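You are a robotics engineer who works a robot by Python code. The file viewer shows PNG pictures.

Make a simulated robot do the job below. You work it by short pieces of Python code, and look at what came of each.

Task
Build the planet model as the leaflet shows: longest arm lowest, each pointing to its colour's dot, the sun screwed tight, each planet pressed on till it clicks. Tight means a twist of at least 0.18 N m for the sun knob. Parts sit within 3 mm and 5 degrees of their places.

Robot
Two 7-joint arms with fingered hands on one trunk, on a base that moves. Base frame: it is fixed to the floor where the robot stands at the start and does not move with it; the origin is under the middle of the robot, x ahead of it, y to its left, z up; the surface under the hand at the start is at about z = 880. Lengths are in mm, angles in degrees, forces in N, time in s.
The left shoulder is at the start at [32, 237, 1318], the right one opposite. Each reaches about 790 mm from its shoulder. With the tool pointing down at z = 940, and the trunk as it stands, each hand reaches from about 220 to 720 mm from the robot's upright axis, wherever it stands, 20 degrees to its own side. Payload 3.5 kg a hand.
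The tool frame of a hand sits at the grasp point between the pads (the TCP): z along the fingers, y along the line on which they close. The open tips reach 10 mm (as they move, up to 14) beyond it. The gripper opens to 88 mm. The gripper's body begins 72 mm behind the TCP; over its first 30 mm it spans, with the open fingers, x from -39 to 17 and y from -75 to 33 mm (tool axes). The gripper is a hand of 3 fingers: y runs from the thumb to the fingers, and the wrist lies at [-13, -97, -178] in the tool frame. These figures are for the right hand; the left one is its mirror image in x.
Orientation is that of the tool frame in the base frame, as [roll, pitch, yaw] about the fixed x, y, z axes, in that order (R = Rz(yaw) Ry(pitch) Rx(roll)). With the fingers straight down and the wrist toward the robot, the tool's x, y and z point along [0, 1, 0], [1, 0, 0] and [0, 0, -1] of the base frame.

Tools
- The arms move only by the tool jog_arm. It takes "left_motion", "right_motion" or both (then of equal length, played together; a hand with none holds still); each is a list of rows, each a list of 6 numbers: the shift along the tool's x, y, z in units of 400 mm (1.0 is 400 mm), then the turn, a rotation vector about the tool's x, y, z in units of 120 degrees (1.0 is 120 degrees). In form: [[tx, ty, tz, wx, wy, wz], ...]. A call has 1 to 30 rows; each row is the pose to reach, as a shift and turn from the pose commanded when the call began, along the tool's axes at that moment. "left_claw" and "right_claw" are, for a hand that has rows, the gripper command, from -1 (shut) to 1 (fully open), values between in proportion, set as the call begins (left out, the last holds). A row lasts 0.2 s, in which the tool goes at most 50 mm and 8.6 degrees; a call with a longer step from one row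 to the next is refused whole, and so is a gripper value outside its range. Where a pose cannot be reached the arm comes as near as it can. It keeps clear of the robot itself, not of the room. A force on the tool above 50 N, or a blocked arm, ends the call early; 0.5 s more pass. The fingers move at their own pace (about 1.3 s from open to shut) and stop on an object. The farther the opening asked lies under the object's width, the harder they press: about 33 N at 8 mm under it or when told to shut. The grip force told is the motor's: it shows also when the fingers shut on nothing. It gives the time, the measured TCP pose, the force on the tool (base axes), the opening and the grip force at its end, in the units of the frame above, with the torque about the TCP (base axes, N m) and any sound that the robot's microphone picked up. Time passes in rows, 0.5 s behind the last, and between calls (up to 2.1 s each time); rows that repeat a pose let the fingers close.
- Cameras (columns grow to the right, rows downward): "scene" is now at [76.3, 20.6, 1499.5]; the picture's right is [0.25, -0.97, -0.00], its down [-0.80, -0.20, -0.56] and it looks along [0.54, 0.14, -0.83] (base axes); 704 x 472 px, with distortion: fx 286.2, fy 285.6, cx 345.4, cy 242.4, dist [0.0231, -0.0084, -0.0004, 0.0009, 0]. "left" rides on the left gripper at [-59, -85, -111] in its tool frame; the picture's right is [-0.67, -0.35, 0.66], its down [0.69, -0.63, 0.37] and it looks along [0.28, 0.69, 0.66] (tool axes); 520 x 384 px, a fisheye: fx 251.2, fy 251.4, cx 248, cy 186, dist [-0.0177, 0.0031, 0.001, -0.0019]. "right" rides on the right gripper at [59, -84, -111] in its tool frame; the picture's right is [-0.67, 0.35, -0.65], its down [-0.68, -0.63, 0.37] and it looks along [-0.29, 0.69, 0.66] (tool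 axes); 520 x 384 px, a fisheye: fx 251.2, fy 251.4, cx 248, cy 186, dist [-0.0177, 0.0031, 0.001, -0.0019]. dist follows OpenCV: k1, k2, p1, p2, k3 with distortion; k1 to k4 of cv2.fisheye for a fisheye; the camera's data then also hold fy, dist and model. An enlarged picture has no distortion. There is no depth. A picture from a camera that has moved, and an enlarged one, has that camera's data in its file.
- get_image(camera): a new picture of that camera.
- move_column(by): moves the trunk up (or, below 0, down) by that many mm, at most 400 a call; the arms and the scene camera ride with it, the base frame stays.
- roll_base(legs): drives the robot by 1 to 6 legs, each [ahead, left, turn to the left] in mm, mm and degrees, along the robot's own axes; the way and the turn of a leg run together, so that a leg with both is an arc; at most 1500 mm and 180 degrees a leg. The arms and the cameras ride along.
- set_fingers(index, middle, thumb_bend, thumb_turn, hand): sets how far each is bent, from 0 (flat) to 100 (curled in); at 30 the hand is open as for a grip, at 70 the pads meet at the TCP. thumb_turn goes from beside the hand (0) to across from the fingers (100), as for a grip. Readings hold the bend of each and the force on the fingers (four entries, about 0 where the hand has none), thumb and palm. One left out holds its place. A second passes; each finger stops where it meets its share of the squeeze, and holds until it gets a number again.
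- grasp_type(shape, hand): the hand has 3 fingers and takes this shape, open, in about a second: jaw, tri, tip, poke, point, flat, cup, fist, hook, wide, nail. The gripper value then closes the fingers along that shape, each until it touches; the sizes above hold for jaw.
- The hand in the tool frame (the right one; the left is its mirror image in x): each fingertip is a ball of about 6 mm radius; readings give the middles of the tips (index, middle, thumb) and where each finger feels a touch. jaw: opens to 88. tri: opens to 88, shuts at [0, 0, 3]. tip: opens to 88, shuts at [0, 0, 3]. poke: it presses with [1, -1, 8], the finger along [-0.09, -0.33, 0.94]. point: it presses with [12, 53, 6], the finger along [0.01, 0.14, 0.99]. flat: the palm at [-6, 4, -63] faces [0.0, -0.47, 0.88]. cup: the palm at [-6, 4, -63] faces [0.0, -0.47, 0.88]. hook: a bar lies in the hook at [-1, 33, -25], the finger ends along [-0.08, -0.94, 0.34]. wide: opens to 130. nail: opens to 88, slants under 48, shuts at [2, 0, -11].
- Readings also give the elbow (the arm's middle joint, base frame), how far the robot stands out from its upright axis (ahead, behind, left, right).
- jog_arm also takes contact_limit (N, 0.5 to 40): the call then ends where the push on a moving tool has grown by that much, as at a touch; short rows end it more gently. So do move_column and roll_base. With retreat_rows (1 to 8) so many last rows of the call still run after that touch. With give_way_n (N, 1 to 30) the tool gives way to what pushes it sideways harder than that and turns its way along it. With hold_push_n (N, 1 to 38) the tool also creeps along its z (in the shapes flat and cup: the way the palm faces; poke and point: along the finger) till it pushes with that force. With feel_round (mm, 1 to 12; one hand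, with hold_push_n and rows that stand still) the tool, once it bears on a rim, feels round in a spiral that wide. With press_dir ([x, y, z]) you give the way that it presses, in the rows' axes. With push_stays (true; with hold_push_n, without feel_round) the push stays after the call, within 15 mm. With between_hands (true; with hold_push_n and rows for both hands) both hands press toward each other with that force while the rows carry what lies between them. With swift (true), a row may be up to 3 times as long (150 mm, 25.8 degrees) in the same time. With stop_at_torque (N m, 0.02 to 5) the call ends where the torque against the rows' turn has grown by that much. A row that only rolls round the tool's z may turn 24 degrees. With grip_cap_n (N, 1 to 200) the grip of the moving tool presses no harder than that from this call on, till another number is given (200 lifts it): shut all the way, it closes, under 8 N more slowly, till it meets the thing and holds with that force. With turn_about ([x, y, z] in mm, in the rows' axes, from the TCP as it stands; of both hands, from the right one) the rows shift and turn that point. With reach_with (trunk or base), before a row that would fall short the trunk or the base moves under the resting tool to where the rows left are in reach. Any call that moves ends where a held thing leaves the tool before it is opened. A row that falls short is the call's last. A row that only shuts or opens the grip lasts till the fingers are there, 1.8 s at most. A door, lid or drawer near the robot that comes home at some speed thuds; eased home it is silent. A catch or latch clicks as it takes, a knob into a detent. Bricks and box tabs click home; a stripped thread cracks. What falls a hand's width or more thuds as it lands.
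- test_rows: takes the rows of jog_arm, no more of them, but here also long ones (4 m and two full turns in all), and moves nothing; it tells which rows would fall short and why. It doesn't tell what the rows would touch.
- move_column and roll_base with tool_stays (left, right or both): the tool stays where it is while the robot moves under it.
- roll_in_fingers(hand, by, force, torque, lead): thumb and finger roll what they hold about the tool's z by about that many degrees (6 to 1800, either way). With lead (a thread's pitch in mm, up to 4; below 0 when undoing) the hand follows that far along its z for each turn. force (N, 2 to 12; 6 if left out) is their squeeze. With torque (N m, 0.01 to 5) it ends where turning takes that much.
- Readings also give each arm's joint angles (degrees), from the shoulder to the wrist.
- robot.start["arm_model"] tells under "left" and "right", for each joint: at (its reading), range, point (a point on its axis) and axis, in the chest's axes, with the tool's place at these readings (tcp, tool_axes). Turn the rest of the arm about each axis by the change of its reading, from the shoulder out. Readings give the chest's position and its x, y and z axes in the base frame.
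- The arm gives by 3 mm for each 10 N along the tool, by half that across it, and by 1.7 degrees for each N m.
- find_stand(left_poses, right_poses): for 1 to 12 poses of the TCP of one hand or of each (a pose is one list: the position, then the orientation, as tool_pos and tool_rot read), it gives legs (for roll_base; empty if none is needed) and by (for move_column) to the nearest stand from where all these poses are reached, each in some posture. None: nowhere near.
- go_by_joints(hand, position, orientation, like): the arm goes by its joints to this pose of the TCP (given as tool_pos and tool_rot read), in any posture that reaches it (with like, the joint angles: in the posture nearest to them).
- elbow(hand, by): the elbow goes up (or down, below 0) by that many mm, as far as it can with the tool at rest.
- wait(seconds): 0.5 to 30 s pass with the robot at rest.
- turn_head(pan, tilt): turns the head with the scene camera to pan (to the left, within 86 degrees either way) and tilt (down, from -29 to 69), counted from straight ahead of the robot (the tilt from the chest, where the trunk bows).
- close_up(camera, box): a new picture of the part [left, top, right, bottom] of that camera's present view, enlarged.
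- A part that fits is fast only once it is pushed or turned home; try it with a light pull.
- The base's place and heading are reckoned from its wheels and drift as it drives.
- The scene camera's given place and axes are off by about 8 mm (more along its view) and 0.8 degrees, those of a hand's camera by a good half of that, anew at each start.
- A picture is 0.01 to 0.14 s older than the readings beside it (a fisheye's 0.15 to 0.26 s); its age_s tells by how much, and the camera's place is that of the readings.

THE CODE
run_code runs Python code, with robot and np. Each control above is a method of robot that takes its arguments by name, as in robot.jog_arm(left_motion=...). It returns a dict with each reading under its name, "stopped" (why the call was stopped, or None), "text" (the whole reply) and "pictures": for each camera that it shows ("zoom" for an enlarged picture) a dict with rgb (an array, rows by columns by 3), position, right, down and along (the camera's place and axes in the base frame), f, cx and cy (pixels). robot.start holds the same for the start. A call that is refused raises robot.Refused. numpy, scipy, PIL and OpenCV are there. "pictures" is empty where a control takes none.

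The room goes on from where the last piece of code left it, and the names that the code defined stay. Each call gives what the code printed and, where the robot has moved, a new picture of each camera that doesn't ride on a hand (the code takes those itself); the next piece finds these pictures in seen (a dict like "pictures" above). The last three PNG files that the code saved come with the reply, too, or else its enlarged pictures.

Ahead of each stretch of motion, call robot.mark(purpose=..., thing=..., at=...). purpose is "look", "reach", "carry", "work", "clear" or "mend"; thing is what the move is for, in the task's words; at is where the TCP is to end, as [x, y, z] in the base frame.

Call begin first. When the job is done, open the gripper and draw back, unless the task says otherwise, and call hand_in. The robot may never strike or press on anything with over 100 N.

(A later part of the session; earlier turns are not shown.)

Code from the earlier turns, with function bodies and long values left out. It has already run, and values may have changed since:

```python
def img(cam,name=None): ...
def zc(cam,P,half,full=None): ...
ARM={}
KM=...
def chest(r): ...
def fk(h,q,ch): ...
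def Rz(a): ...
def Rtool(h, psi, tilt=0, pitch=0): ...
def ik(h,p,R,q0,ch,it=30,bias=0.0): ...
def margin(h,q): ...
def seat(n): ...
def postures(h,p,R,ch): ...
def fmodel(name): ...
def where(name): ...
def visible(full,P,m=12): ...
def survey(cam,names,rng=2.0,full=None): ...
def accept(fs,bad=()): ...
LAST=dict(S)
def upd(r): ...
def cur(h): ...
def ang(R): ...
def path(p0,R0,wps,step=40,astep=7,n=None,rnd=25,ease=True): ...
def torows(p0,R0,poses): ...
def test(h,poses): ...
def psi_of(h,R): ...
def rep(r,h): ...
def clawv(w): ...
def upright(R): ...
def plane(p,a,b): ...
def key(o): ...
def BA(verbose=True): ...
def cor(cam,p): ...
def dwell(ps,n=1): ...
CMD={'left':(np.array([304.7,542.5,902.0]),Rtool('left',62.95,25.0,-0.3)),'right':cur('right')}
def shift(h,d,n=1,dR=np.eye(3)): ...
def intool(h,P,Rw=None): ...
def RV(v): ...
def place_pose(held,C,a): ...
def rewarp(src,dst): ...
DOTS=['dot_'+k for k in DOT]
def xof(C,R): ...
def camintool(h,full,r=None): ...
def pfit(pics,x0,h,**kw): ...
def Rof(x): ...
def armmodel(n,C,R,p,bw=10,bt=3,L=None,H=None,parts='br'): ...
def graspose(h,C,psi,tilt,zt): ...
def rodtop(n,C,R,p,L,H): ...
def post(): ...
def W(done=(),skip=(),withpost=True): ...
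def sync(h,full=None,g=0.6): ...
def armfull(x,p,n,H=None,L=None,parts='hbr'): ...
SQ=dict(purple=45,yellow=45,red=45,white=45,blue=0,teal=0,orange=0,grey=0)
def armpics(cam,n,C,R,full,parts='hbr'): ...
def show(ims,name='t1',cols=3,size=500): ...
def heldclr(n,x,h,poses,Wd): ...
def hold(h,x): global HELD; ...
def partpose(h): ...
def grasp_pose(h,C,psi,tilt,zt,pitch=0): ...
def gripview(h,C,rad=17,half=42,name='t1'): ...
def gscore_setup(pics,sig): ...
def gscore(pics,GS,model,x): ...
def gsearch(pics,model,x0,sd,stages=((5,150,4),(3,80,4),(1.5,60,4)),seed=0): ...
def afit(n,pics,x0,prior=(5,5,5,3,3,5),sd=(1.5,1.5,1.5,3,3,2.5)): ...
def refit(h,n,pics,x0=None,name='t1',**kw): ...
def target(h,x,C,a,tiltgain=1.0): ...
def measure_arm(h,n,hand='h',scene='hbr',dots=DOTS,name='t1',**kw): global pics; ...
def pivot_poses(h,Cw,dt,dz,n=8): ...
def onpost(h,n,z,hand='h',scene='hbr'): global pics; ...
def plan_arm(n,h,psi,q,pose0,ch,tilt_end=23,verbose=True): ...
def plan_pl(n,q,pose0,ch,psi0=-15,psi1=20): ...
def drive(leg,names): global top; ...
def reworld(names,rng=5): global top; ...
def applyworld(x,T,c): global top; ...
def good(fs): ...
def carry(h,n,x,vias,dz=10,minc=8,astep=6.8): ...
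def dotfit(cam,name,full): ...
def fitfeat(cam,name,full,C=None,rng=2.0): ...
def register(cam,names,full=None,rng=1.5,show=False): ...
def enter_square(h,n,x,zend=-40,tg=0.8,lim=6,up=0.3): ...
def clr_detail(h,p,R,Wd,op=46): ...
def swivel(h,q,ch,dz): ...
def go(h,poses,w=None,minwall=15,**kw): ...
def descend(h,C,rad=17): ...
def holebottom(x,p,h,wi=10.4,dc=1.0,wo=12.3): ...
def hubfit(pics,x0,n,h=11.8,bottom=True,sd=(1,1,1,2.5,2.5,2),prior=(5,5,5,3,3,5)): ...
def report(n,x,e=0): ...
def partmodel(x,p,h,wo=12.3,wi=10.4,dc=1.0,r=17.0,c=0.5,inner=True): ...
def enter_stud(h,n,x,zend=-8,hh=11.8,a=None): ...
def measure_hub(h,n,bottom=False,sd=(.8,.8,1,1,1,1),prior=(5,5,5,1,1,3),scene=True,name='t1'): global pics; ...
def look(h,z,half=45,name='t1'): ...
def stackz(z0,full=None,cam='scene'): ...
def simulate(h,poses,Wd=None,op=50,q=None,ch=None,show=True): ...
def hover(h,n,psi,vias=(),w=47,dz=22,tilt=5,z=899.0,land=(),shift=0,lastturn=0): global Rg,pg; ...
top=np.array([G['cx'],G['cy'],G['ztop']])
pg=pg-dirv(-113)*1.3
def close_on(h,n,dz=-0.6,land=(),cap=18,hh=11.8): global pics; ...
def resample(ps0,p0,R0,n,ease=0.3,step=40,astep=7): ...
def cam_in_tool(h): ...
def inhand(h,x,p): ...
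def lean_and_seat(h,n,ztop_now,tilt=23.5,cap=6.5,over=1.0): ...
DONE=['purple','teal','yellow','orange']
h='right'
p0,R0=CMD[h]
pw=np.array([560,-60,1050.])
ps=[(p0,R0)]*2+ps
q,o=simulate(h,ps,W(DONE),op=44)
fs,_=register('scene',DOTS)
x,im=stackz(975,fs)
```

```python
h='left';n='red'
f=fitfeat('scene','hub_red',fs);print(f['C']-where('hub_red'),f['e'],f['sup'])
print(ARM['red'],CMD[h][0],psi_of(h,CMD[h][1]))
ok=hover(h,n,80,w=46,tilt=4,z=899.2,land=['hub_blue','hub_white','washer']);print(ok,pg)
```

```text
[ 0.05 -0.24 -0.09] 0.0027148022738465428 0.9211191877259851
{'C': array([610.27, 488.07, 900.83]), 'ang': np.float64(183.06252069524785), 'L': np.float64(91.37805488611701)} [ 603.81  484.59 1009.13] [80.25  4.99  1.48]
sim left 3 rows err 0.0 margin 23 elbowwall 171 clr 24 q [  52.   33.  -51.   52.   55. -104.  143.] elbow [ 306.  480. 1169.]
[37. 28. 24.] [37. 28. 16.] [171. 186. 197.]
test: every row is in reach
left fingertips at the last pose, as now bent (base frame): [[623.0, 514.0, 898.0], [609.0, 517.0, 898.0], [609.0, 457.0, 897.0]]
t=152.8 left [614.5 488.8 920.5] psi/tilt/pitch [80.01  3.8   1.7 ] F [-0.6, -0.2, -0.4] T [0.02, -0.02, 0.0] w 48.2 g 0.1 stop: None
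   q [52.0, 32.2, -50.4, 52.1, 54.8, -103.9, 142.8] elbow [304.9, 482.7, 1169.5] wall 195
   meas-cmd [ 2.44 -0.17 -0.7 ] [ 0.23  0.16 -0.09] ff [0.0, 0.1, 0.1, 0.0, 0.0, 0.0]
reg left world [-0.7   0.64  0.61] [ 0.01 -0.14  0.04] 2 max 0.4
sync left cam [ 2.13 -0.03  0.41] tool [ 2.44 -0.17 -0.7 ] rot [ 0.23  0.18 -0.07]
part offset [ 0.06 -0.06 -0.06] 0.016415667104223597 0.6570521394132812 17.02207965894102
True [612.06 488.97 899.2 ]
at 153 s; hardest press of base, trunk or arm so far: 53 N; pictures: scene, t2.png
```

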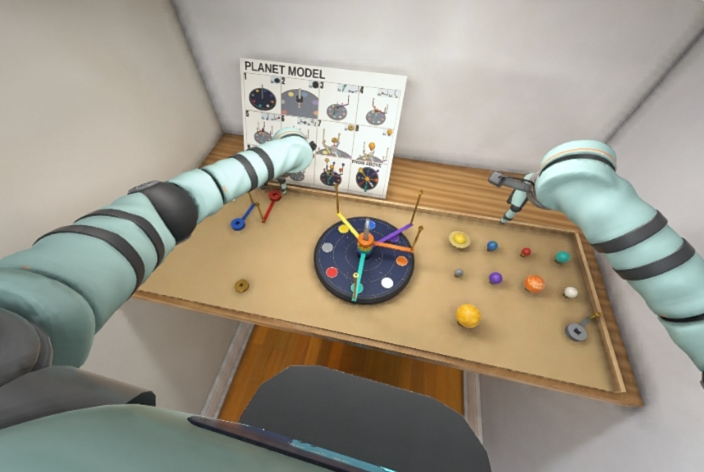

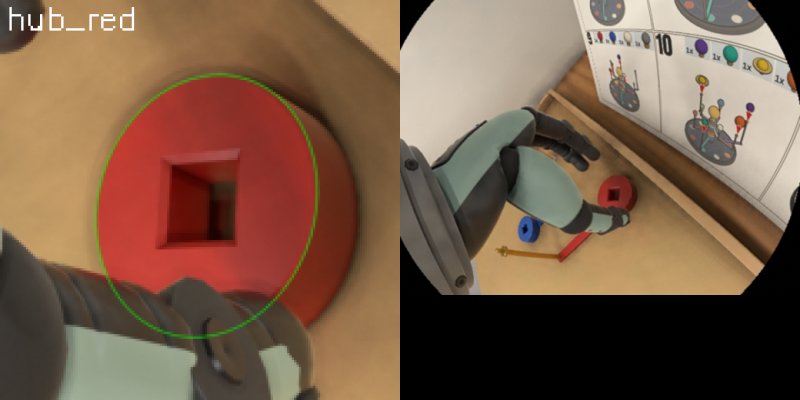

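```python
r=descend(h,where('hub_red'))
```

```text
t=154.2 left [610.4 490.5 899.4] psi/tilt/pitch [80.02  3.9   1.8 ] F [0.5, 0.5, -0.5] T [-0.01, 0.02, 0.02] w 48.3 g 0.0 stop: None
   q [51.1, 30.9, -51.6, 49.3, 52.5, -99.8, 142.0] elbow [301.5, 471.8, 1160.0] wall 205
   meas-cmd [-1.66  1.53  0.2 ] [ 0.31  0.05 -0.08] ff [0.0, 0.0, 0.0, 0.0, 0.2, 0.0]
[[-5.6, 28.9, 4.0], [8.7, 28.6, 3.0], [-1.1, -30.3, 2.5]]
tips [[622.82 516.52 896.36]
 [608.64 518.69 896.35]
 [608.12 458.98 895.99]]
at 154 s; hardest press of base, trunk or arm so far: 53 N; pictures: scene, t1.png
```

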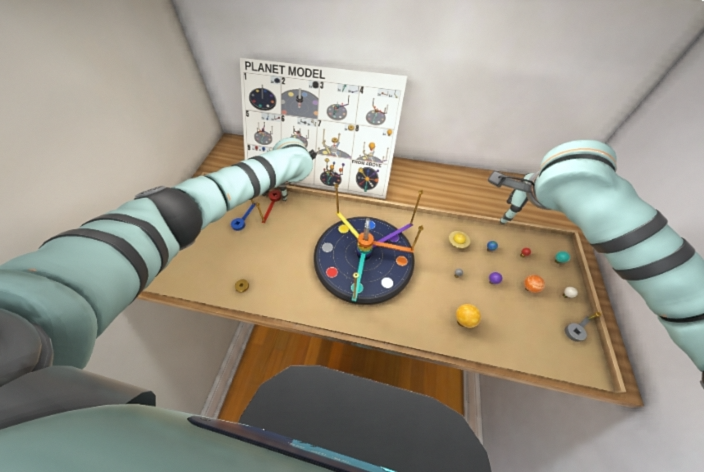

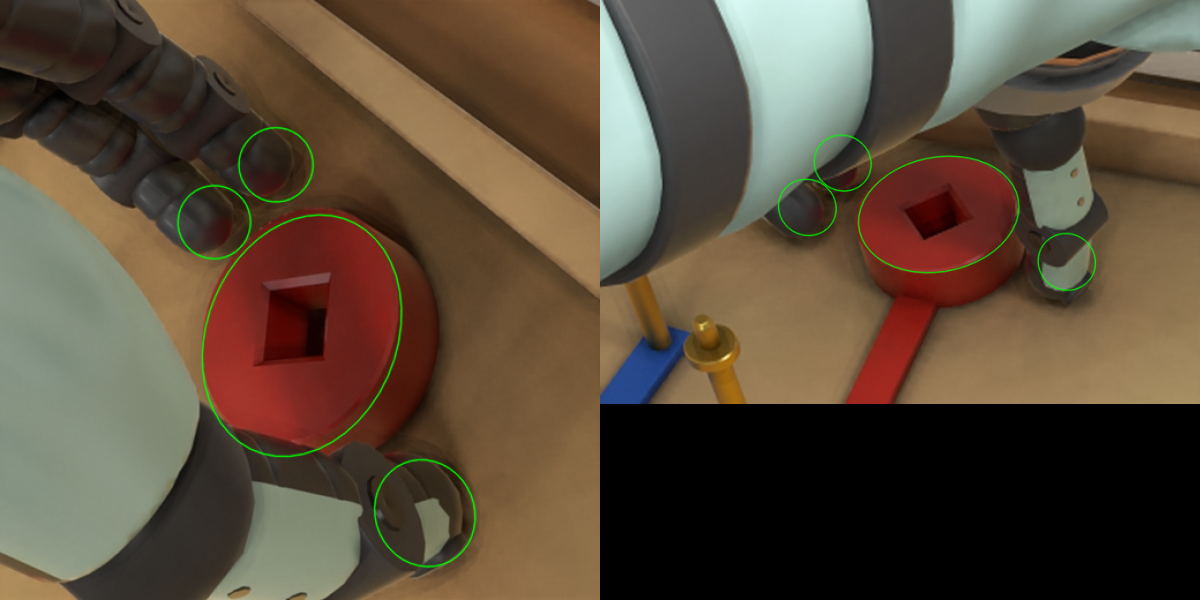

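```python
x,ok=close_on(h,n,dz=-0.4,land=['hub_blue','hub_white','washer']);print(ok)
x[3:5]=0
ps,ok2=carry(h,n,x,[((600,480,985),0.05),((560,380,1075),0.5),((500,260,1085),0.9)]);print(ok2,len(ps))
```

```text
t=157.3 left [611.7 489.3 899. ] psi/tilt/pitch [80.02  3.9   1.8 ] F [0.0, 0.2, 0.4] T [0.04, -0.02, 0.01] w 23.2 g 17.4 stop: None
   q [51.2, 30.7, -51.6, 48.9, 52.4, -99.6, 141.9] elbow [305.0, 475.1, 1160.8] wall 202
   meas-cmd [-0.36  0.33  0.2 ] [ 0.31  0.05 -0.08] ff [12.5, 6.5, 0.0, 0.0, 18.3, 0.0]
[[-5.5, 17.3, 4.7], [8.4, 16.8, 2.9], [0.8, -23.4, 3.0]]
reg left world [ 0.13 -0.04 -0.23] [ 0.    0.05 -0.02] 1 max 0.1
sync left cam [-1.42  0.37 -0.67] tool [-0.36  0.33  0.2 ] rot [ 0.22 -0.03 -0.1 ]
  without bore [ 0.02 -0.06  0.08 -0.11  0.07  0.23]
[ 609.7   485.94  902.07    0.83    1.14 -181.51] 0.25318032351700126 [610.27 488.07 901.83] 183.06252069524785
tips below hub top [7.25 6.44 7.15]
True
sim left 16 rows err 2.1 margin 0 elbowwall 161 clr 10 q [ 116.   25. -122.  108.   96.  -79.  172.] elbow [ 346.  351. 1449.]
held [ 33.  35.  37.  39.  43.  62.  93. 105.  79.  53.  33.  33.  48.  31.  14.  10.] hand [21. 22. 21. 23. 30. 49. 78. 85. 69. 47. 36. 28. 33. 24. 10. 12.] step 5.1 deg 38 mm end [ 477.74  206.11 1062.27] [38.88  4.    1.63]
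test: every row is in reach
left fingertips at the last pose, as now bent (base frame): [[492.0, 212.0, 1061.0], [484.0, 224.0, 1061.0], [458.0, 192.0, 1061.0]]
True 16
at 157 s; hardest press of base, trunk or arm so far: 53 N; pictures: scene, t2.png
```

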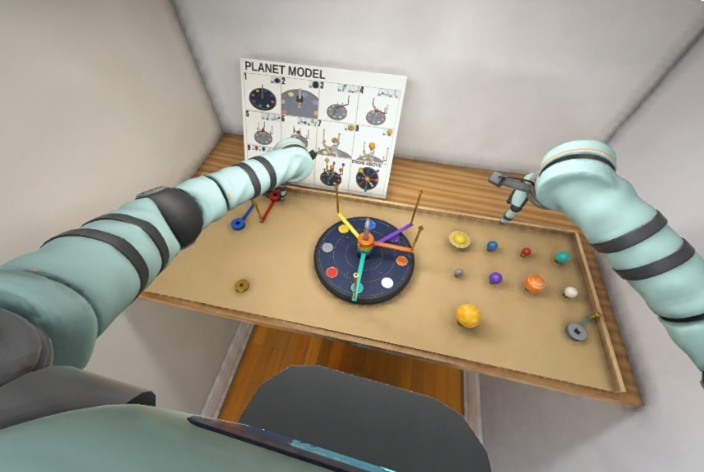

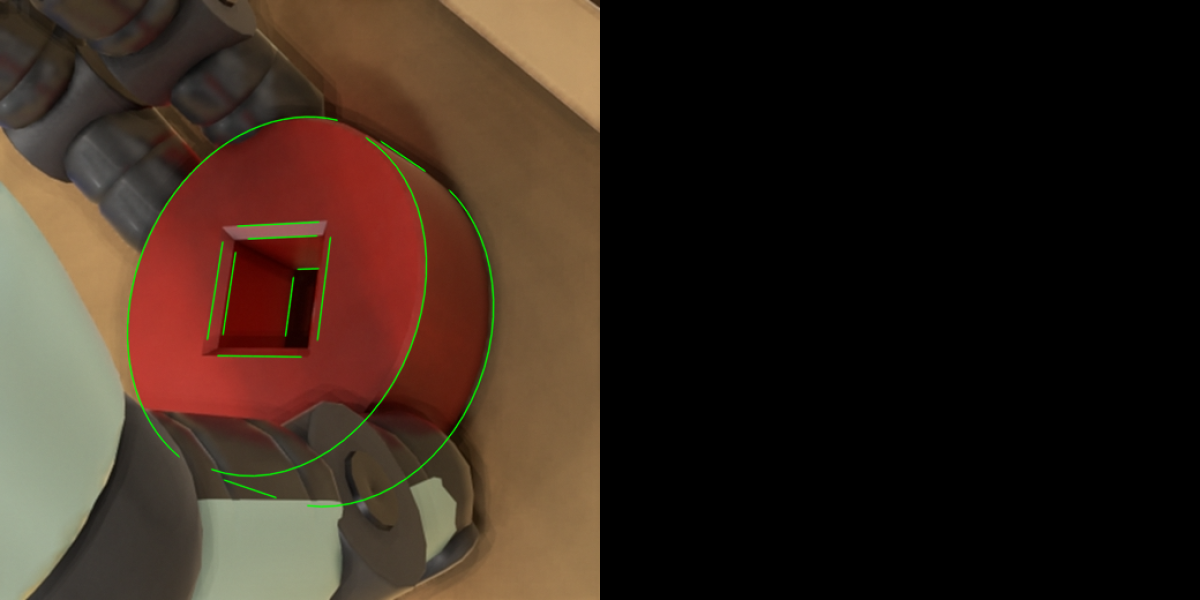

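```python
print(KM['left']['rng'].T)
ph,Rh=ps[-1]
full=ps+[(ph-[0,0,d],Rh) for d in (15,30,45,60,75)]
q=np.array(LAST['left_joint angles'],float);ch=chest(LAST)
for p,R in full:
    q,e=ik(h,p,R,q,ch,20,0.1);P=fk(h,q,ch)[2];print(p.round(),round(psi_of(h,R)[0]),q.round(),'%.1f'%(e*300),P[3].round())
t=test(h,full)
for d in (-10,10):
    t=test(h,full+[(full[-1][0],Rz(d/2)@Rh),(full[-1][0],Rz(d)@Rh)])
```

```text
[[ -66.  -23. -147.    2. -164. -164. -172.]
 [ 170.  147.  147.  144.  164.  164.  172.]]
[611. 489. 901.] 80 [ 52.  30. -52.  47.  52. -99. 141.] 0.0 [ 307.  470. 1163.]
[611. 489. 906.] 80 [  52.   31.  -51.   49.   53. -100.  142.] 0.0 [ 306.  472. 1164.]
[609. 487. 915.] 80 [  51.   32.  -50.   53.   54. -103.  143.] 0.0 [ 304.  480. 1165.]
[606. 485. 938.] 79 [  50.   35.  -48.   59.   57. -109.  145.] 0.0 [ 300.  493. 1168.]
[602. 482. 966.] 78 [  50.   37.  -46.   66.   61. -117.  147.] 0.0 [ 297.  504. 1173.]
[596. 470. 993.] 76 [  50.   38.  -44.   73.   65. -124.  150.] 0.0 [ 294.  512. 1176.]
[ 586.  445. 1016.] 72 [  49.   39.  -42.   81.   69. -131.  152.] 0.0 [ 292.  516. 1176.]
[ 575.  418. 1040.] 67 [  49.   39.  -41.   88.   74. -139.  155.] 0.0 [ 292.  515. 1175.]
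[ 564.  391. 1065.] 62 [  49.   38.  -40.   94.   80. -147.  158.] 0.0 [ 295.  511. 1175.]
[ 550.  360. 1077.] 57 [  50.   36.  -40.   99.   86. -154.  164.] 0.0 [ 298.  503. 1174.]
[ 533.  326. 1079.] 52 [  52.   36.  -45.  104.   92. -158.  170.] 0.0 [ 305.  497. 1180.]
[ 517.  294. 1082.] 48 [  62.   40.  -59.  107.   95. -146.  172.] 0.3 [ 325.  502. 1229.]
[ 503.  266. 1083.] 44 [  77.   43.  -77.  110.   96. -130.  172.] 0.6 [ 345.  490. 1295.]
[ 492.  241. 1077.] 42 [  92.   40.  -95.  110.   95. -112.  172.] 1.6 [ 357.  456. 1357.]
[ 484.  221. 1068.] 40 [ 106.   33. -111.  109.   95.  -94.  172.] 2.1 [ 357.  403. 1413.]
[ 478.  206. 1062.] 39 [ 116.   25. -122.  108.   96.  -79.  172.] 1.0 [ 346.  351. 1449.]
[ 478.  206. 1047.] 39 [ 122.   17. -132.  107.   96.  -65.  172.] 0.8 [ 332.  304. 1465.]
[ 478.  206. 1032.] 39 [ 128.    7. -142.  105.   96.  -50.  172.] 0.7 [ 312.  252. 1469.]
[ 478.  206. 1017.] 39 [ 130.   -0. -147.  104.   97.  -42.  172.] 3.9 [ 299.  220. 1460.]
[ 478.  206. 1002.] 39 [ 127.   -1. -147.  102.   95.  -43.  172.] 13.0 [ 305.  219. 1447.]
[478. 206. 987.] 39 [ 124.   -2. -147.  101.   93.  -44.  172.] 20.4 [ 311.  221. 1433.]
test: every row is in reach
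left fingertips at the last pose, as now bent (base frame): [[493.0, 212.0, 986.0], [485.0, 223.0, 986.0], [459.0, 192.0, 986.0]]
test: every row is in reach
left fingertips at the last pose, as now bent (base frame): [[494.0, 209.0, 986.0], [488.0, 222.0, 986.0], [457.0, 195.0, 986.0]]
test: every row is in reach
left fingertips at the last pose, as now bent (base frame): [[492.0, 214.0, 986.0], [482.0, 224.0, 986.0], [461.0, 189.0, 986.0]]
at 157 s; hardest press of base, trunk or arm so far: 53 N; pictures: scene
```

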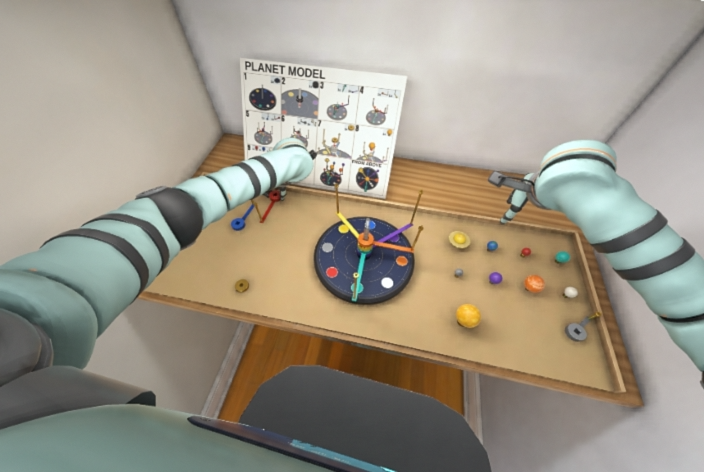

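```python
def family(h,p,R,q0,ch,step=3,N=140):
    """trace the self-motion ignoring limits"""
    rng=KM[h]['rng'].copy();KM[h]['rng']=np.array([[-400,400]]*7,float)
    try:
        q,e=ik(h,p,R,q0,ch,100);out=[q];
        for sgn in (1,-1):
            qq=q.copy();npv=None
            for k in range(N):
                p1,R1,P,A=fk(h,qq,ch);J=np.concatenate([np.cross(A,p1-P).T/300,A.T]);nn=np.linalg.svd(J)[2][-1]
                if npv is None: nn=nn*np.sign(nn[2])*sgn
                elif nn@npv<0: nn=-nn
                npv=nn;qq,e=ik(h,p,R,qq+nn*step,ch)
                out=out+[qq] if sgn>0 else [qq]+out
    finally: KM[h]['rng']=rng
    return out
q0=np.array([52,36,-45,104,92,-158,170.])
for pz in (ph,ph-[0,0,70]):
    F=family(h,pz,Rh,q0,ch,step=6,N=30)
    for qq in F[::3]: print(qq.round(),'%.0f'%margin(h,qq),fk(h,qq,ch)[2][3].round())
    print()
```

```text
[ 135.    6. -144.  107.  101.  -45.  167.] 3 [ 289.  240. 1496.]
[ 129.   14. -137.  108.   98.  -57.  169.] 3 [ 314.  282. 1488.]
[ 122.   21. -129.  108.   97.  -70.  171.] 1 [ 334.  323. 1469.]
[ 114.   26. -120.  108.   96.  -82.  173.] -1 [ 350.  359. 1442.]
[ 105.   30. -111.  108.   95.  -94.  174.] -2 [ 360.  391. 1408.]
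[  97.   33. -101.  109.   95. -106.  175.] -3 [ 365.  415. 1369.]
[  88.   34.  -91.  109.   95. -118.  176.] -4 [ 364.  433. 1328.]
[  79.   34.  -81.  109.   95. -130.  177.] -5 [ 359.  444. 1284.]
[  70.   31.  -72.  108.   96. -143.  178.] -6 [ 349.  447. 1241.]
[  62.   28.  -63.  108.   98. -155.  181.] -9 [ 335.  443. 1200.]
[  56.   24.  -56.  108.  102. -169.  186.] -14 [ 321.  434. 1168.]
[  54.   23.  -54.  108.  110. -181.  195.] -23 [ 316.  430. 1158.]
[  55.   24.  -56.  108.  121. -190.  205.] -33 [ 320.  433. 1166.]
[  58.   26.  -59.  108.  132. -197.  216.] -44 [ 327.  438. 1180.]
[  62.   28.  -63.  108.  144. -204.  227.] -55 [ 335.  442. 1199.]
[  66.   30.  -67.  108.  155. -211.  238.] -66 [ 343.  446. 1220.]
[  70.   32.  -73.  108.  165. -218.  248.] -76 [ 350.  447. 1244.]
[  76.   33.  -78.  109.  176. -226.  258.] -86 [ 356.  446. 1270.]
[  81.   34.  -85.  109.  186. -234.  267.] -95 [ 361.  441. 1299.]
[  88.   34.  -91.  109.  195. -242.  276.] -104 [ 364.  433. 1328.]
[  94.   34.  -99.  109.  204. -251.  284.] -112 [ 365.  421. 1359.]

[ 128.   -7. -152.  101.   96.  -36.  175.] -5 [ 293.  195. 1437.]
[ 123.    2. -145.  101.   93.  -48.  176.] -4 [ 320.  237. 1436.]
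[ 117.   10. -137.  102.   91.  -61.  177.] -5 [ 342.  280. 1425.]
[ 110.   17. -129.  102.   89.  -73.  177.] -5 [ 358.  321. 1404.]
[ 102.   22. -120.  102.   88.  -85.  177.] -5 [ 367.  359. 1374.]
[  93.   27. -110.  103.   86.  -97.  176.] -4 [ 370.  391. 1338.]
[  84.   29. -100.  103.   85. -108.  175.] -3 [ 366.  416. 1298.]
[  75.   30.  -89.  103.   83. -119.  174.] -2 [ 356.  434. 1255.]
[  65.   29.  -79.  103.   80. -129.  171.] 1 [ 340.  442. 1210.]
[  56.   26.  -68.  103.   76. -139.  168.] 4 [ 318.  441. 1165.]
[  47.   21.  -58.  102.   70. -145.  162.] 10 [ 291.  431. 1124.]
[  40.   16.  -50.  102.   61. -148.  153.] 16 [ 264.  413. 1092.]
[  34.   10.  -43.  102.   50. -146.  143.] 18 [ 240.  392. 1070.]
[  30.    5.  -38.  102.   39. -143.  133.] 21 [ 218.  370. 1055.]
[  26.   -1.  -33.  101.   28. -138.  122.] 22 [ 199.  347. 1046.]
[  23.   -6.  -29.  101.   17. -132.  112.] 17 [ 180.  322. 1041.]
[  20.  -12.  -24.  101.    6. -125.  102.] 11 [ 162.  296. 1040.]
[  17.  -18.  -20.  101.   -4. -118.   92.] 5 [ 145.  268. 1043.]
[  15.  -25.  -15.  101.  -15. -110.   83.] -2 [ 130.  239. 1052.]
[  12.  -32.  -10.  100.  -25. -102.   74.] -9 [ 117.  210. 1067.]
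[ 11. -40.  -5. 100. -34. -93.  66.] -17 [ 107.  181. 1087.]
at 157 s; hardest press of base, trunk or arm so far: 53 N; pictures: none, as the robot has not moved
```

```python
qn=np.array(LAST['left_joint angles'],float)
Wd=W(DONE,['red'])
for dz in (-40,-60,-80,-100):
    qs=swivel(h,qn,ch,dz)
    q,o=simulate(h,full,Wd,op=34,q=qs);print(o[:,1].round(),o[:,2].min().round(),o[:,3].round())
```

```text
swivel -40 q [  44.   19.  -19.   48.   24. -102.  128.] elbow [ 287.  437. 1121.] wall 240 margin 42
sim left 21 rows err 0.2 margin 10 elbowwall 232 clr 2 q [  26.   -1.  -33.  101.   26. -136.  121.] elbow [ 196.  346. 1044.]
[42. 42. 43. 43. 43. 38. 31. 25. 19. 14. 12. 11. 10. 11. 13. 13. 15. 17. 19. 20. 22.] 232.0 [21. 22. 21. 23. 30. 49. 78. 85. 69. 47. 36. 28. 33. 24. 10. 12.  6.  6.  6.  7.  2.]
swivel -60 q [ 43.   6.  12.  48.  -8. -95. 112.] elbow [ 281.  385. 1106.] wall 291 margin 29
sim left 21 rows err 0.1 margin 6 elbowwall 291 clr 2 q [  22.   -6.  -29.  101.   16. -130.  111.] elbow [ 178.  322. 1039.]
[29. 29. 28. 27. 26. 24. 20. 17. 14. 11.  9.  7.  6.  6.  6.  7.  9. 11. 13. 15. 17.] 291.0 [21. 22. 21. 23. 30. 49. 78. 85. 69. 47. 36. 28. 33. 24. 10. 12.  6.  6.  6.  7.  2.]
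swivel -80 q [ 43.   6.  12.  48.  -8. -95. 112.] elbow [ 281.  385. 1106.] wall 291 margin 29
sim left 21 rows err 0.1 margin 6 elbowwall 291 clr 2 q [  22.   -6.  -29.  101.   16. -130.  111.] elbow [ 178.  322. 1039.]
[29. 29. 28. 27. 26. 24. 20. 17. 14. 11.  9.  7.  6.  6.  6.  7.  9. 11. 13. 15. 17.] 291.0 [21. 22. 21. 23. 30. 49. 78. 85. 69. 47. 36. 28. 33. 24. 10. 12.  6.  6.  6.  7.  2.]
swivel -100 q [ 43.   6.  12.  48.  -8. -95. 112.] elbow [ 281.  385. 1106.] wall 291 margin 29
sim left 21 rows err 0.1 margin 6 elbowwall 291 clr 2 q [  22.   -6.  -29.  101.   16. -130.  111.] elbow [ 178.  322. 1039.]
[29. 29. 28. 27. 26. 24. 20. 17. 14. 11.  9.  7.  6.  6.  6.  7.  9. 11. 13. 15. 17.] 291.0 [21. 22. 21. 23. 30. 49. 78. 85. 69. 47. 36. 28. 33. 24. 10. 12.  6.  6.  6.  7.  2.]
at 157 s; hardest press of base, trunk or arm so far: 53 N; pictures: none, as the robot has not moved
```

```python
robot.mark(purpose='carry',thing='red arm',at=[474,205,985])
r=upd(robot.elbow(hand='left',by=-35));rep(r,h);print(r['text'][:300])
q,o=simulate(h,full,Wd,op=34);print(o[:,1].round(),o[:,2].min().round(),o[:,3].round())
t=test(h,full)
assert o[:,1].min()>5 and 'every row' in t['text']
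r=go(h,dwell(ps))
x=measure_hub(h,n,bottom=True,sd=(1.5,1.5,1.5,3,3,2),prior=(5,5,5,3,3,4))
```

```text
t=158.2 left [610.8 487.2 899. ] psi/tilt/pitch [80.1  4.   1.5] F [0.4, 0.8, -0.2] T [0.01, -0.01, -0.04] w 22.5 g 18.0 stop: None
   q [45.5, 23.7, -29.5, 48.7, 34.2, -102.5, 133.5] elbow [292.0, 454.6, 1128.9] wall 222
clock: 158.2
left_tool_pos: [610.8, 487.2, 899.0]
left_tool_rot: [178.5, 4.0, 170.0]
left_force: [0.4, 0.8, -0.2]
left_torque: [0.01, -0.01, -0.04]
left_gripper_width: 22.5
left_finger_force: 18.0
left_shape: jaw
left_bend: [60.0, 61.0, 55.0, 100.0]
left_finger forces: [12.4, 6.1, 0.0, 0.0, 17.6, 0.
sim left 21 rows err 0.2 margin 5 elbowwall 209 clr 2 q [  27.    1.  -34.  101.   29. -138.  124.] elbow [ 201.  353. 1047.]
[39. 39. 38. 37. 36. 36. 29. 21. 13.  7.  5.  5.  6.  8.  9. 11. 14. 17. 20. 22. 24.] 209.0 [21. 22. 21. 23. 30. 49. 78. 85. 69. 47. 36. 28. 33. 24. 10. 12.  6.  6.  6.  7.  2.]
test: every row is in reach
left fingertips at the last pose, as now bent (base frame): [[493.0, 214.0, 985.0], [485.0, 225.0, 985.0], [459.0, 194.0, 984.0]]
Traceback (most recent call last):
  File "code114", line 5, in <module>
    assert o[:,1].min()>5 and 'every row' in t['text']
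           ^^^^^^^^^^^^^^^^^^^^^^^^^^^^^^^^^^^^^^^^^^^
AssertionError
at 158 s; hardest press of base, trunk or arm so far: 53 N; pictures: scene
```

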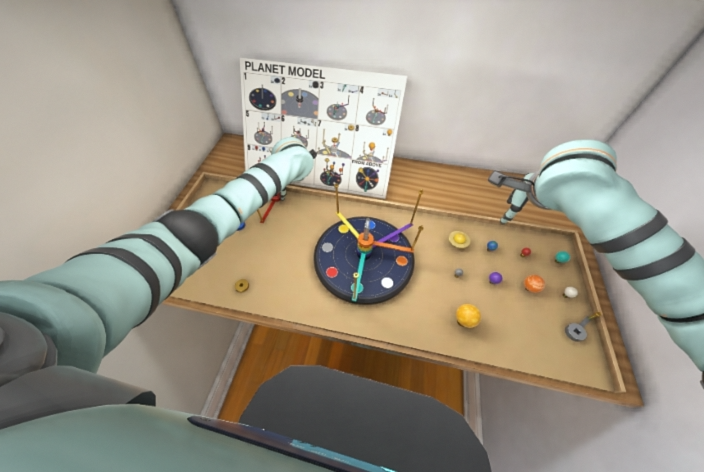

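```python
for vias in ([((600,480,975),0.05),((560,390,1040),0.5),((495,270,1070),0.9)],[((600,480,970),0.05),((545,390,1020),0.5),((485,275,1068),0.9)],[((600,480,970),0.1),((560,400,1010),0.7),((490,280,1068),1.0)]):
    ps,ok2=carry(h,n,x,vias);q,o=simulate(h,ps,Wd,op=34,show=False);print(ok2,o[:,1].round())
```

```text
sim left 15 rows err 0.1 margin 5 elbowwall 208 clr 7 q [  30.   -7.  -26.  107.   35. -155.  124.] elbow [ 212.  311. 1060.]
held [ 33.  35.  37.  40.  45.  68. 100.  87.  55.  29.  24.  41.  27.  10.  10.] hand [21. 22. 21. 24. 31. 53. 77. 68. 45. 33. 24. 26. 21.  7. 12.] step 6.0 deg 39 mm end [ 477.74  206.11 1062.27] [38.88  4.    1.63]
test: every row is in reach
left fingertips at the last pose, as now bent (base frame): [[493.0, 214.0, 1060.0], [485.0, 225.0, 1060.0], [459.0, 194.0, 1059.0]]
True [39. 39. 38. 37. 36. 36. 29. 22. 16. 11.  6.  5.  6.  8.  9.]
sim left 15 rows err 0.3 margin 4 elbowwall 207 clr 8 q [  30.   -8.  -26.  107.   34. -155.  123.] elbow [ 211.  310. 1060.]
held [33. 35. 38. 40. 45. 67. 97. 84. 55. 36. 35. 50. 25.  9. 10.] hand [21. 22. 21. 23. 31. 50. 61. 65. 47. 45. 31. 35. 21.  8. 12.] step 6.0 deg 39 mm end [ 477.74  206.11 1062.27] [38.88  4.    1.63]
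test: every row is in reach
left fingertips at the last pose, as now bent (base frame): [[493.0, 214.0, 1060.0], [485.0, 225.0, 1060.0], [459.0, 194.0, 1059.0]]
True [39. 39. 38. 37. 36. 36. 30. 23. 17. 11.  6.  4.  6.  8.  9.]
sim left 17 rows err 0.1 margin 5 elbowwall 190 clr 8 q [  31.   -7.  -26.  107.   36. -156.  125.] elbow [ 214.  314. 1060.]
held [33. 35. 37. 39. 42. 55. 74. 95. 95. 68. 43. 29. 35. 46. 23.  9. 10.] hand [21. 22. 21. 23. 30. 41. 58. 56. 57. 56. 43. 37. 26. 34. 19.  8. 12.] step 6.3 deg 37 mm end [ 477.74  206.11 1062.27] [38.88  4.    1.63]
test: every row is in reach
left fingertips at the last pose, as now bent (base frame): [[493.0, 214.0, 1060.0], [485.0, 225.0, 1060.0], [459.0, 194.0, 1059.0]]
True [39. 39. 39. 38. 38. 40. 40. 38. 36. 31. 24. 16.  8.  5.  5.  7.  8.]
at 158 s; hardest press of base, trunk or arm so far: 53 N; pictures: scene
```

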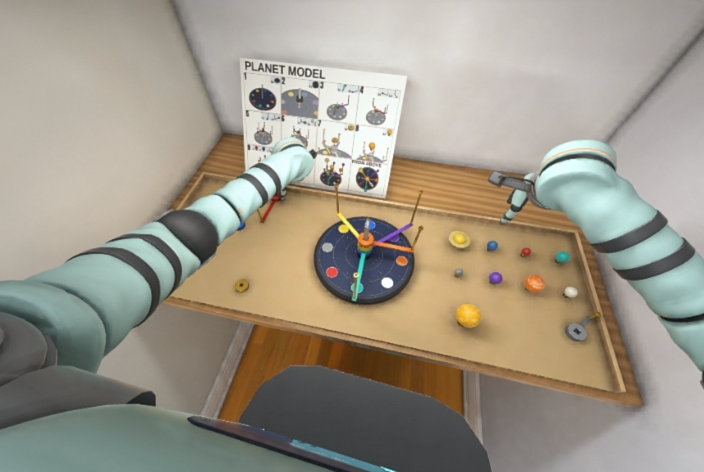

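```python
ps,ok2=carry(h,n,x,[((600,480,975),0.05),((550,390,1035),0.6),((488,268,1080),0.95)]);assert ok2
r=go(h,dwell(ps))
x=measure_hub(h,n,bottom=True,sd=(1.5,1.5,1.5,3,3,2),prior=(5,5,5,3,3,4))
```

```text
sim left 16 rows err 0.3 margin 4 elbowwall 206 clr 11 q [  30.   -8.  -26.  107.   33. -154.  122.] elbow [ 210.  309. 1059.]
held [ 33.  35.  37.  40.  43.  61.  86. 102.  76.  47.  31.  36.  51.  28.  12.  10.] hand [21. 22. 21. 23. 30. 46. 71. 71. 61. 47. 42. 28. 38. 24. 11. 12.] step 6.3 deg 37 mm end [ 477.74  206.11 1062.27] [38.88  4.    1.63]
test: every row is in reach
left fingertips at the last pose, as now bent (base frame): [[493.0, 214.0, 1060.0], [485.0, 225.0, 1060.0], [459.0, 194.0, 1059.0]]
t=162.5 left [ 476.6  208.  1062.5] psi/tilt/pitch [38.83  4.5   1.69] F [-0.5, 0.2, -0.1] T [0.02, -0.03, 0.01] w 22.4 g 18.2 stop: None
   q [31.7, -3.2, -28.6, 108.4, 46.8, -163.0, 135.1] elbow [222.0, 329.7, 1059.3] wall 344
   meas-cmd [-1.14  1.89  0.23] [-0.35 -0.37 -0.06] ff [12.9, 5.3, 0.0, 0.0, 18.1, 0.0]
reg left world [-0.81 -1.12  0.67] [-0.18  0.06 -0.01] 7 max 0.6
reg scene world [ 0.02 -0.25 -0.01] [-0.01  0.05  0.  ] 4 max 0.3
sync left cam [-1.52  1.89  0.74] tool [-1.14  1.89  0.23] rot [-0.41 -0.31 -0.06]
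  without bore [ 0.01  0.05 -0.06  0.1  -0.15 -0.02]
off [-0.9   1.48 23.29] tilt [-2.34 -0.93] dyaw -1.27 e 0.24 bottom off [-0.71  1.  ]
exp [-0.41  0.58 22.15]
at 163 s; hardest press of base, trunk or arm so far: 53 N; pictures: scene, t1.png
```

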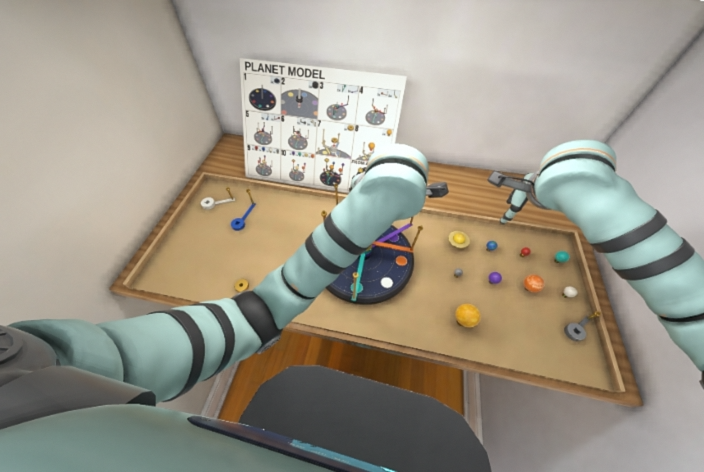

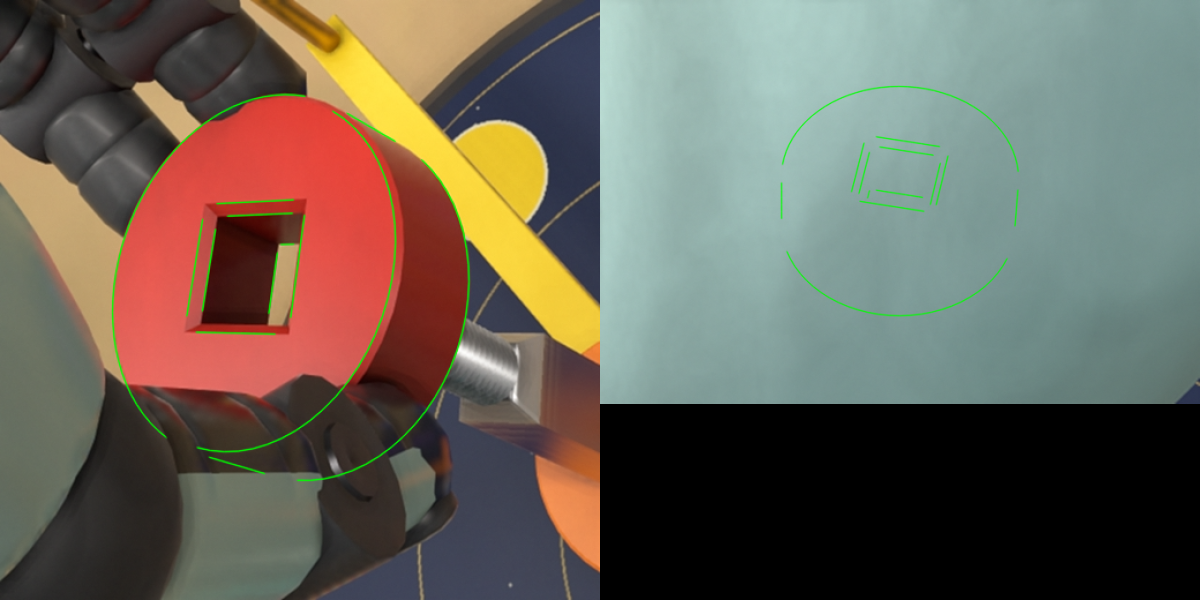

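```python
print(SQ)
x=measure_hub(h,n,bottom=True,sd=(1,1,1,2,2,2),prior=(5,5,5,3,3,4),scene=False)
r=enter_stud(h,n,x)
x=measure_hub(h,n,bottom=False,sd=(1,1,1,1.5,1.5,1.5),prior=(5,5,5,2,2,3),scene=False)
```

```text
{'purple': 45, 'yellow': 45, 'red': 45, 'white': 45, 'blue': 0, 'teal': 0, 'orange': 0, 'grey': 0}
reg left world [-0.81 -1.12  0.68] [-0.18  0.06 -0.01] 7 max 0.6
reg scene world [ 0.02 -0.25 -0.01] [-0.01  0.05  0.  ] 4 max 0.3
sync left cam [-1.14  1.29  0.59] tool [-0.74  1.32  0.07] rot [-0.29 -0.22 -0.04]
  without bore [ 0.02  0.05 -0.07  0.1  -0.05  0.07]
off [-0.89  1.53 23.24] tilt [-2.36 -1.05] dyaw -1.32 e 0.22 bottom off [-0.68  1.05]
exp [-1.2   1.88 23.39]
t=164.8 left [ 477.  205. 1034.] psi/tilt/pitch [39.98  1.8   2.4 ] F [-0.2, 2.0, -0.2] T [0.0, -0.04, -0.05] w 22.4 g 17.6 stop: None
   q [31.7, -1.5, -32.5, 103.3, 44.0, -158.7, 136.4] elbow [220.2, 337.3, 1060.4] wall 337
   meas-cmd [-0.84 -0.8   2.74] [ 0.05 -0.12 -0.13] ff [13.7, 6.4, 0.0, 0.0, 17.9, 0.0]
reg left world [-0.83  0.17 -1.03] [-0.05 -0.01  0.08] 6 max 0.3
reg scene world [-0.03 -0.23 -0.02] [-0.02  0.04 -0.  ] 3 max 0.2
sync left cam [-0.66 -1.3   1.44] tool [-0.84 -0.8   2.74] rot [ 0.1  -0.05 -0.08]
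  without bore [-0.   -0.01  0.01  0.02  0.02  0.  ]
off [ 0.18 -1.79 -6.83] tilt [0.5  0.23] dyaw -0.33 e 0.20 bottom off [ 0.13 -1.69]
exp [-0.22 -0.32 -7.39]
at 165 s; hardest press of base, trunk or arm so far: 53 N; pictures: scene, t1.png
```

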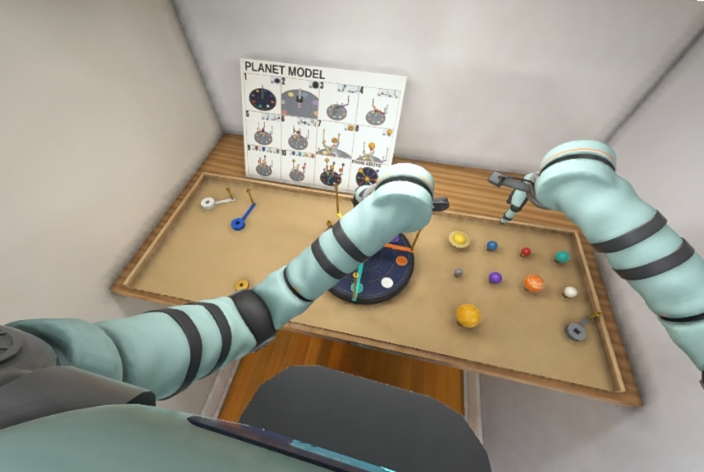

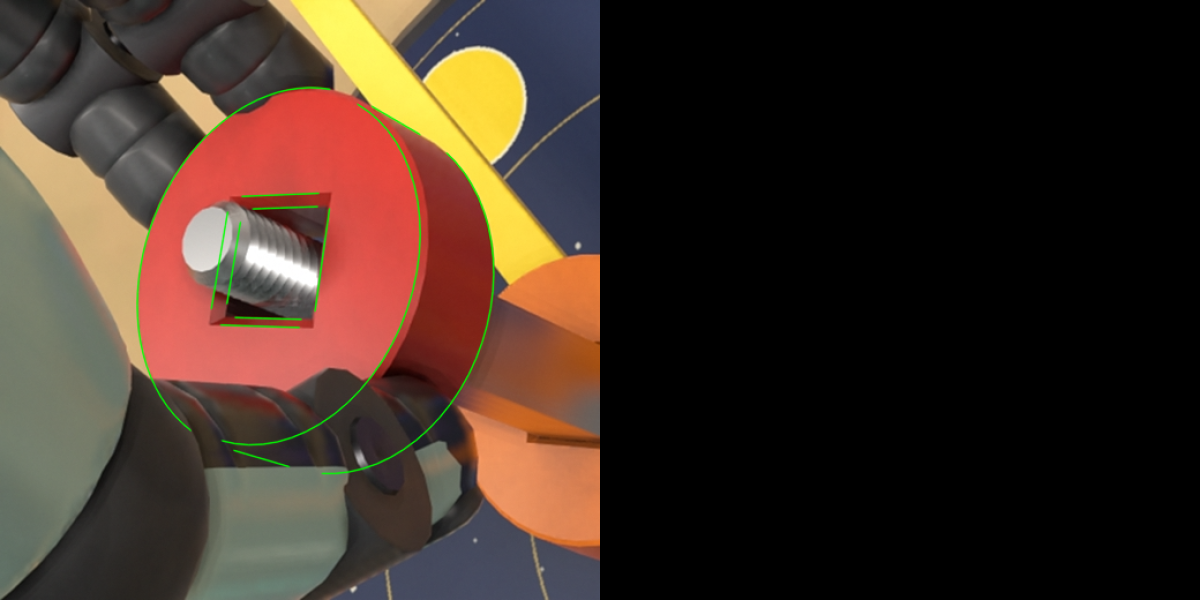

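```python
r=enter_square(h,n,x,zend=-51,lim=11,up=-0.5)
x=measure_hub(h,n,bottom=False,sd=(1,1,1.5,1.5,1.5,1.5),prior=(5,5,5,2,2,3),scene=False)
print(r['left_finger forces'], [k for k in r if 'palm' in k or 'touch' in k])
```

```text
t=167.6 left [476.7 206.7 987.9] psi/tilt/pitch [40.58  2.1   2.2 ] F [1.7, -0.6, 0.9] T [0.03, -0.02, 0.03] w 21.8 g 18.1 stop: None
   q [31.3, 5.0, -39.3, 100.1, 43.0, -147.8, 138.5] elbow [222.9, 371.3, 1059.1] wall 303
   meas-cmd [-0.74 -0.55  0.21] [0.06 0.04 0.16] ff [13.6, 6.5, 0.0, 0.0, 18.2, 0.0]
  drop dot_tealreg left world [-0.96 -0.03  0.19] [-0.03 -0.09  0.08] 6 max 0.7
reg scene world [-0.02 -0.2  -0.01] [-0.01  0.03 -0.  ] 3 max 0.1
sync left cam [-0.83 -0.52  0.46] tool [-0.74 -0.55  0.21] rot [0.07 0.08 0.16]
  without bore [-0.07 -0.19  0.22 -0.13  0.16 -0.53]
off [  0.09   0.05 -52.77] tilt [ 2.95 -0.63] dyaw 1.45 e 0.29 bottom off [0.22 0.65]
exp [ -0.23  -0.17 -50.89]
[13.6, 6.5, 0.0, 0.0, 18.2, 0.0] ['left_touch']
at 168 s; hardest press of base, trunk or arm so far: 53 N; pictures: scene, t1.png
```

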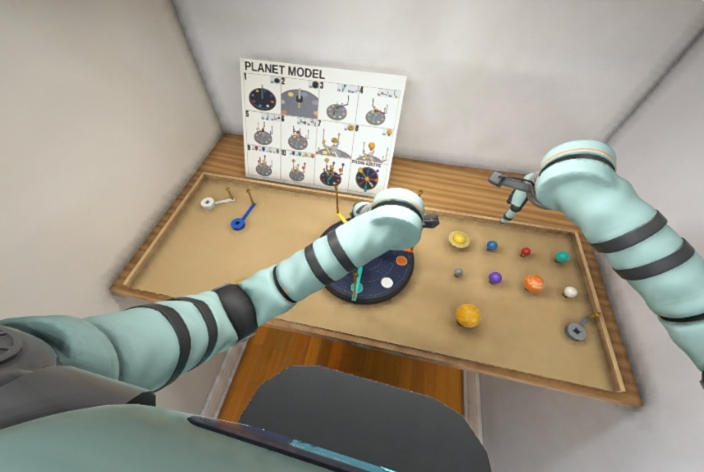

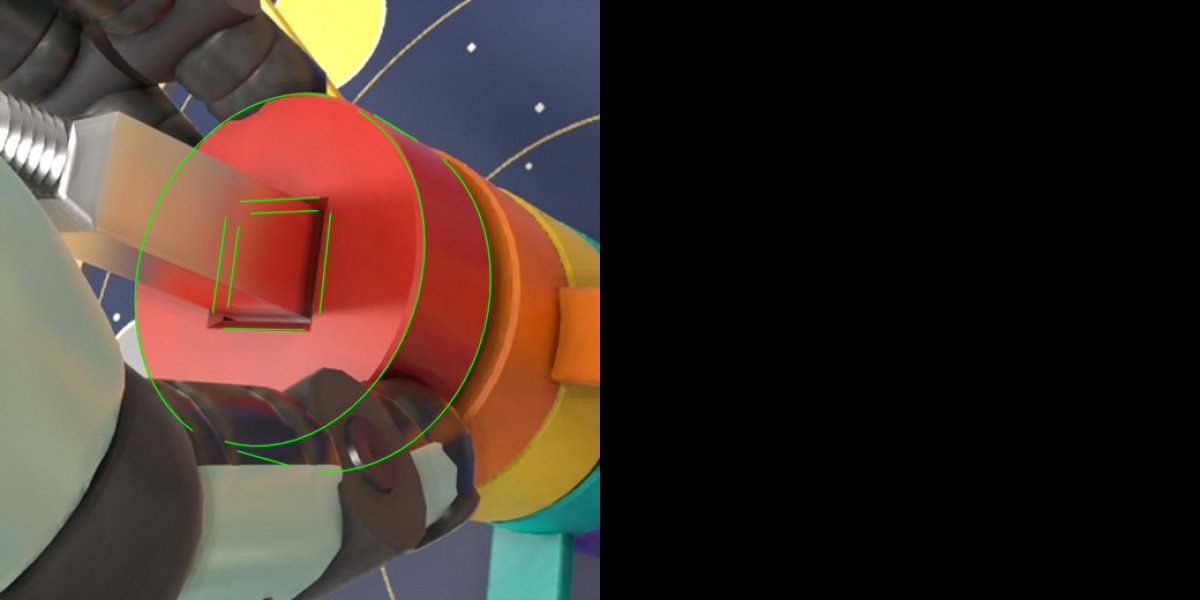

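```python
robot.mark(purpose='work',thing='red arm',at=[477,207,981])
r=go(h,shift(h,[-0.2,0,-9],4),contact_limit=8);print(r['left_touch'])
look(h,985)
```

```text
t=169.3 left [476.6 207.5 982.8] psi/tilt/pitch [40.48  2.1   2.2 ] F [1.6, 0.6, 1.6] T [0.02, -0.01, 0.02] w 21.9 g 17.8 stop: stopped in row 4 (left hand): the force on the tool changed by as much as was asked; the commanded pose now lies on the row's line, as far along as the tool got
   q [31.2, 5.6, -40.1, 99.5, 42.4, -146.0, 138.3] elbow [220.2, 371.1, 1060.8] wall 303
   meas-cmd [-0.49  0.41  0.01] [0.04 0.02 0.02] ff [14.2, 6.8, 0.1, 0.0, 18.5, 0.1]
[[-6.1, 12.6, 3.9], [7.3, 13.6, 3.1], [-0.1, -19.8, 3.0]]
at 169 s; hardest press of base, trunk or arm so far: 53 N; pictures: scene, t1.png
```

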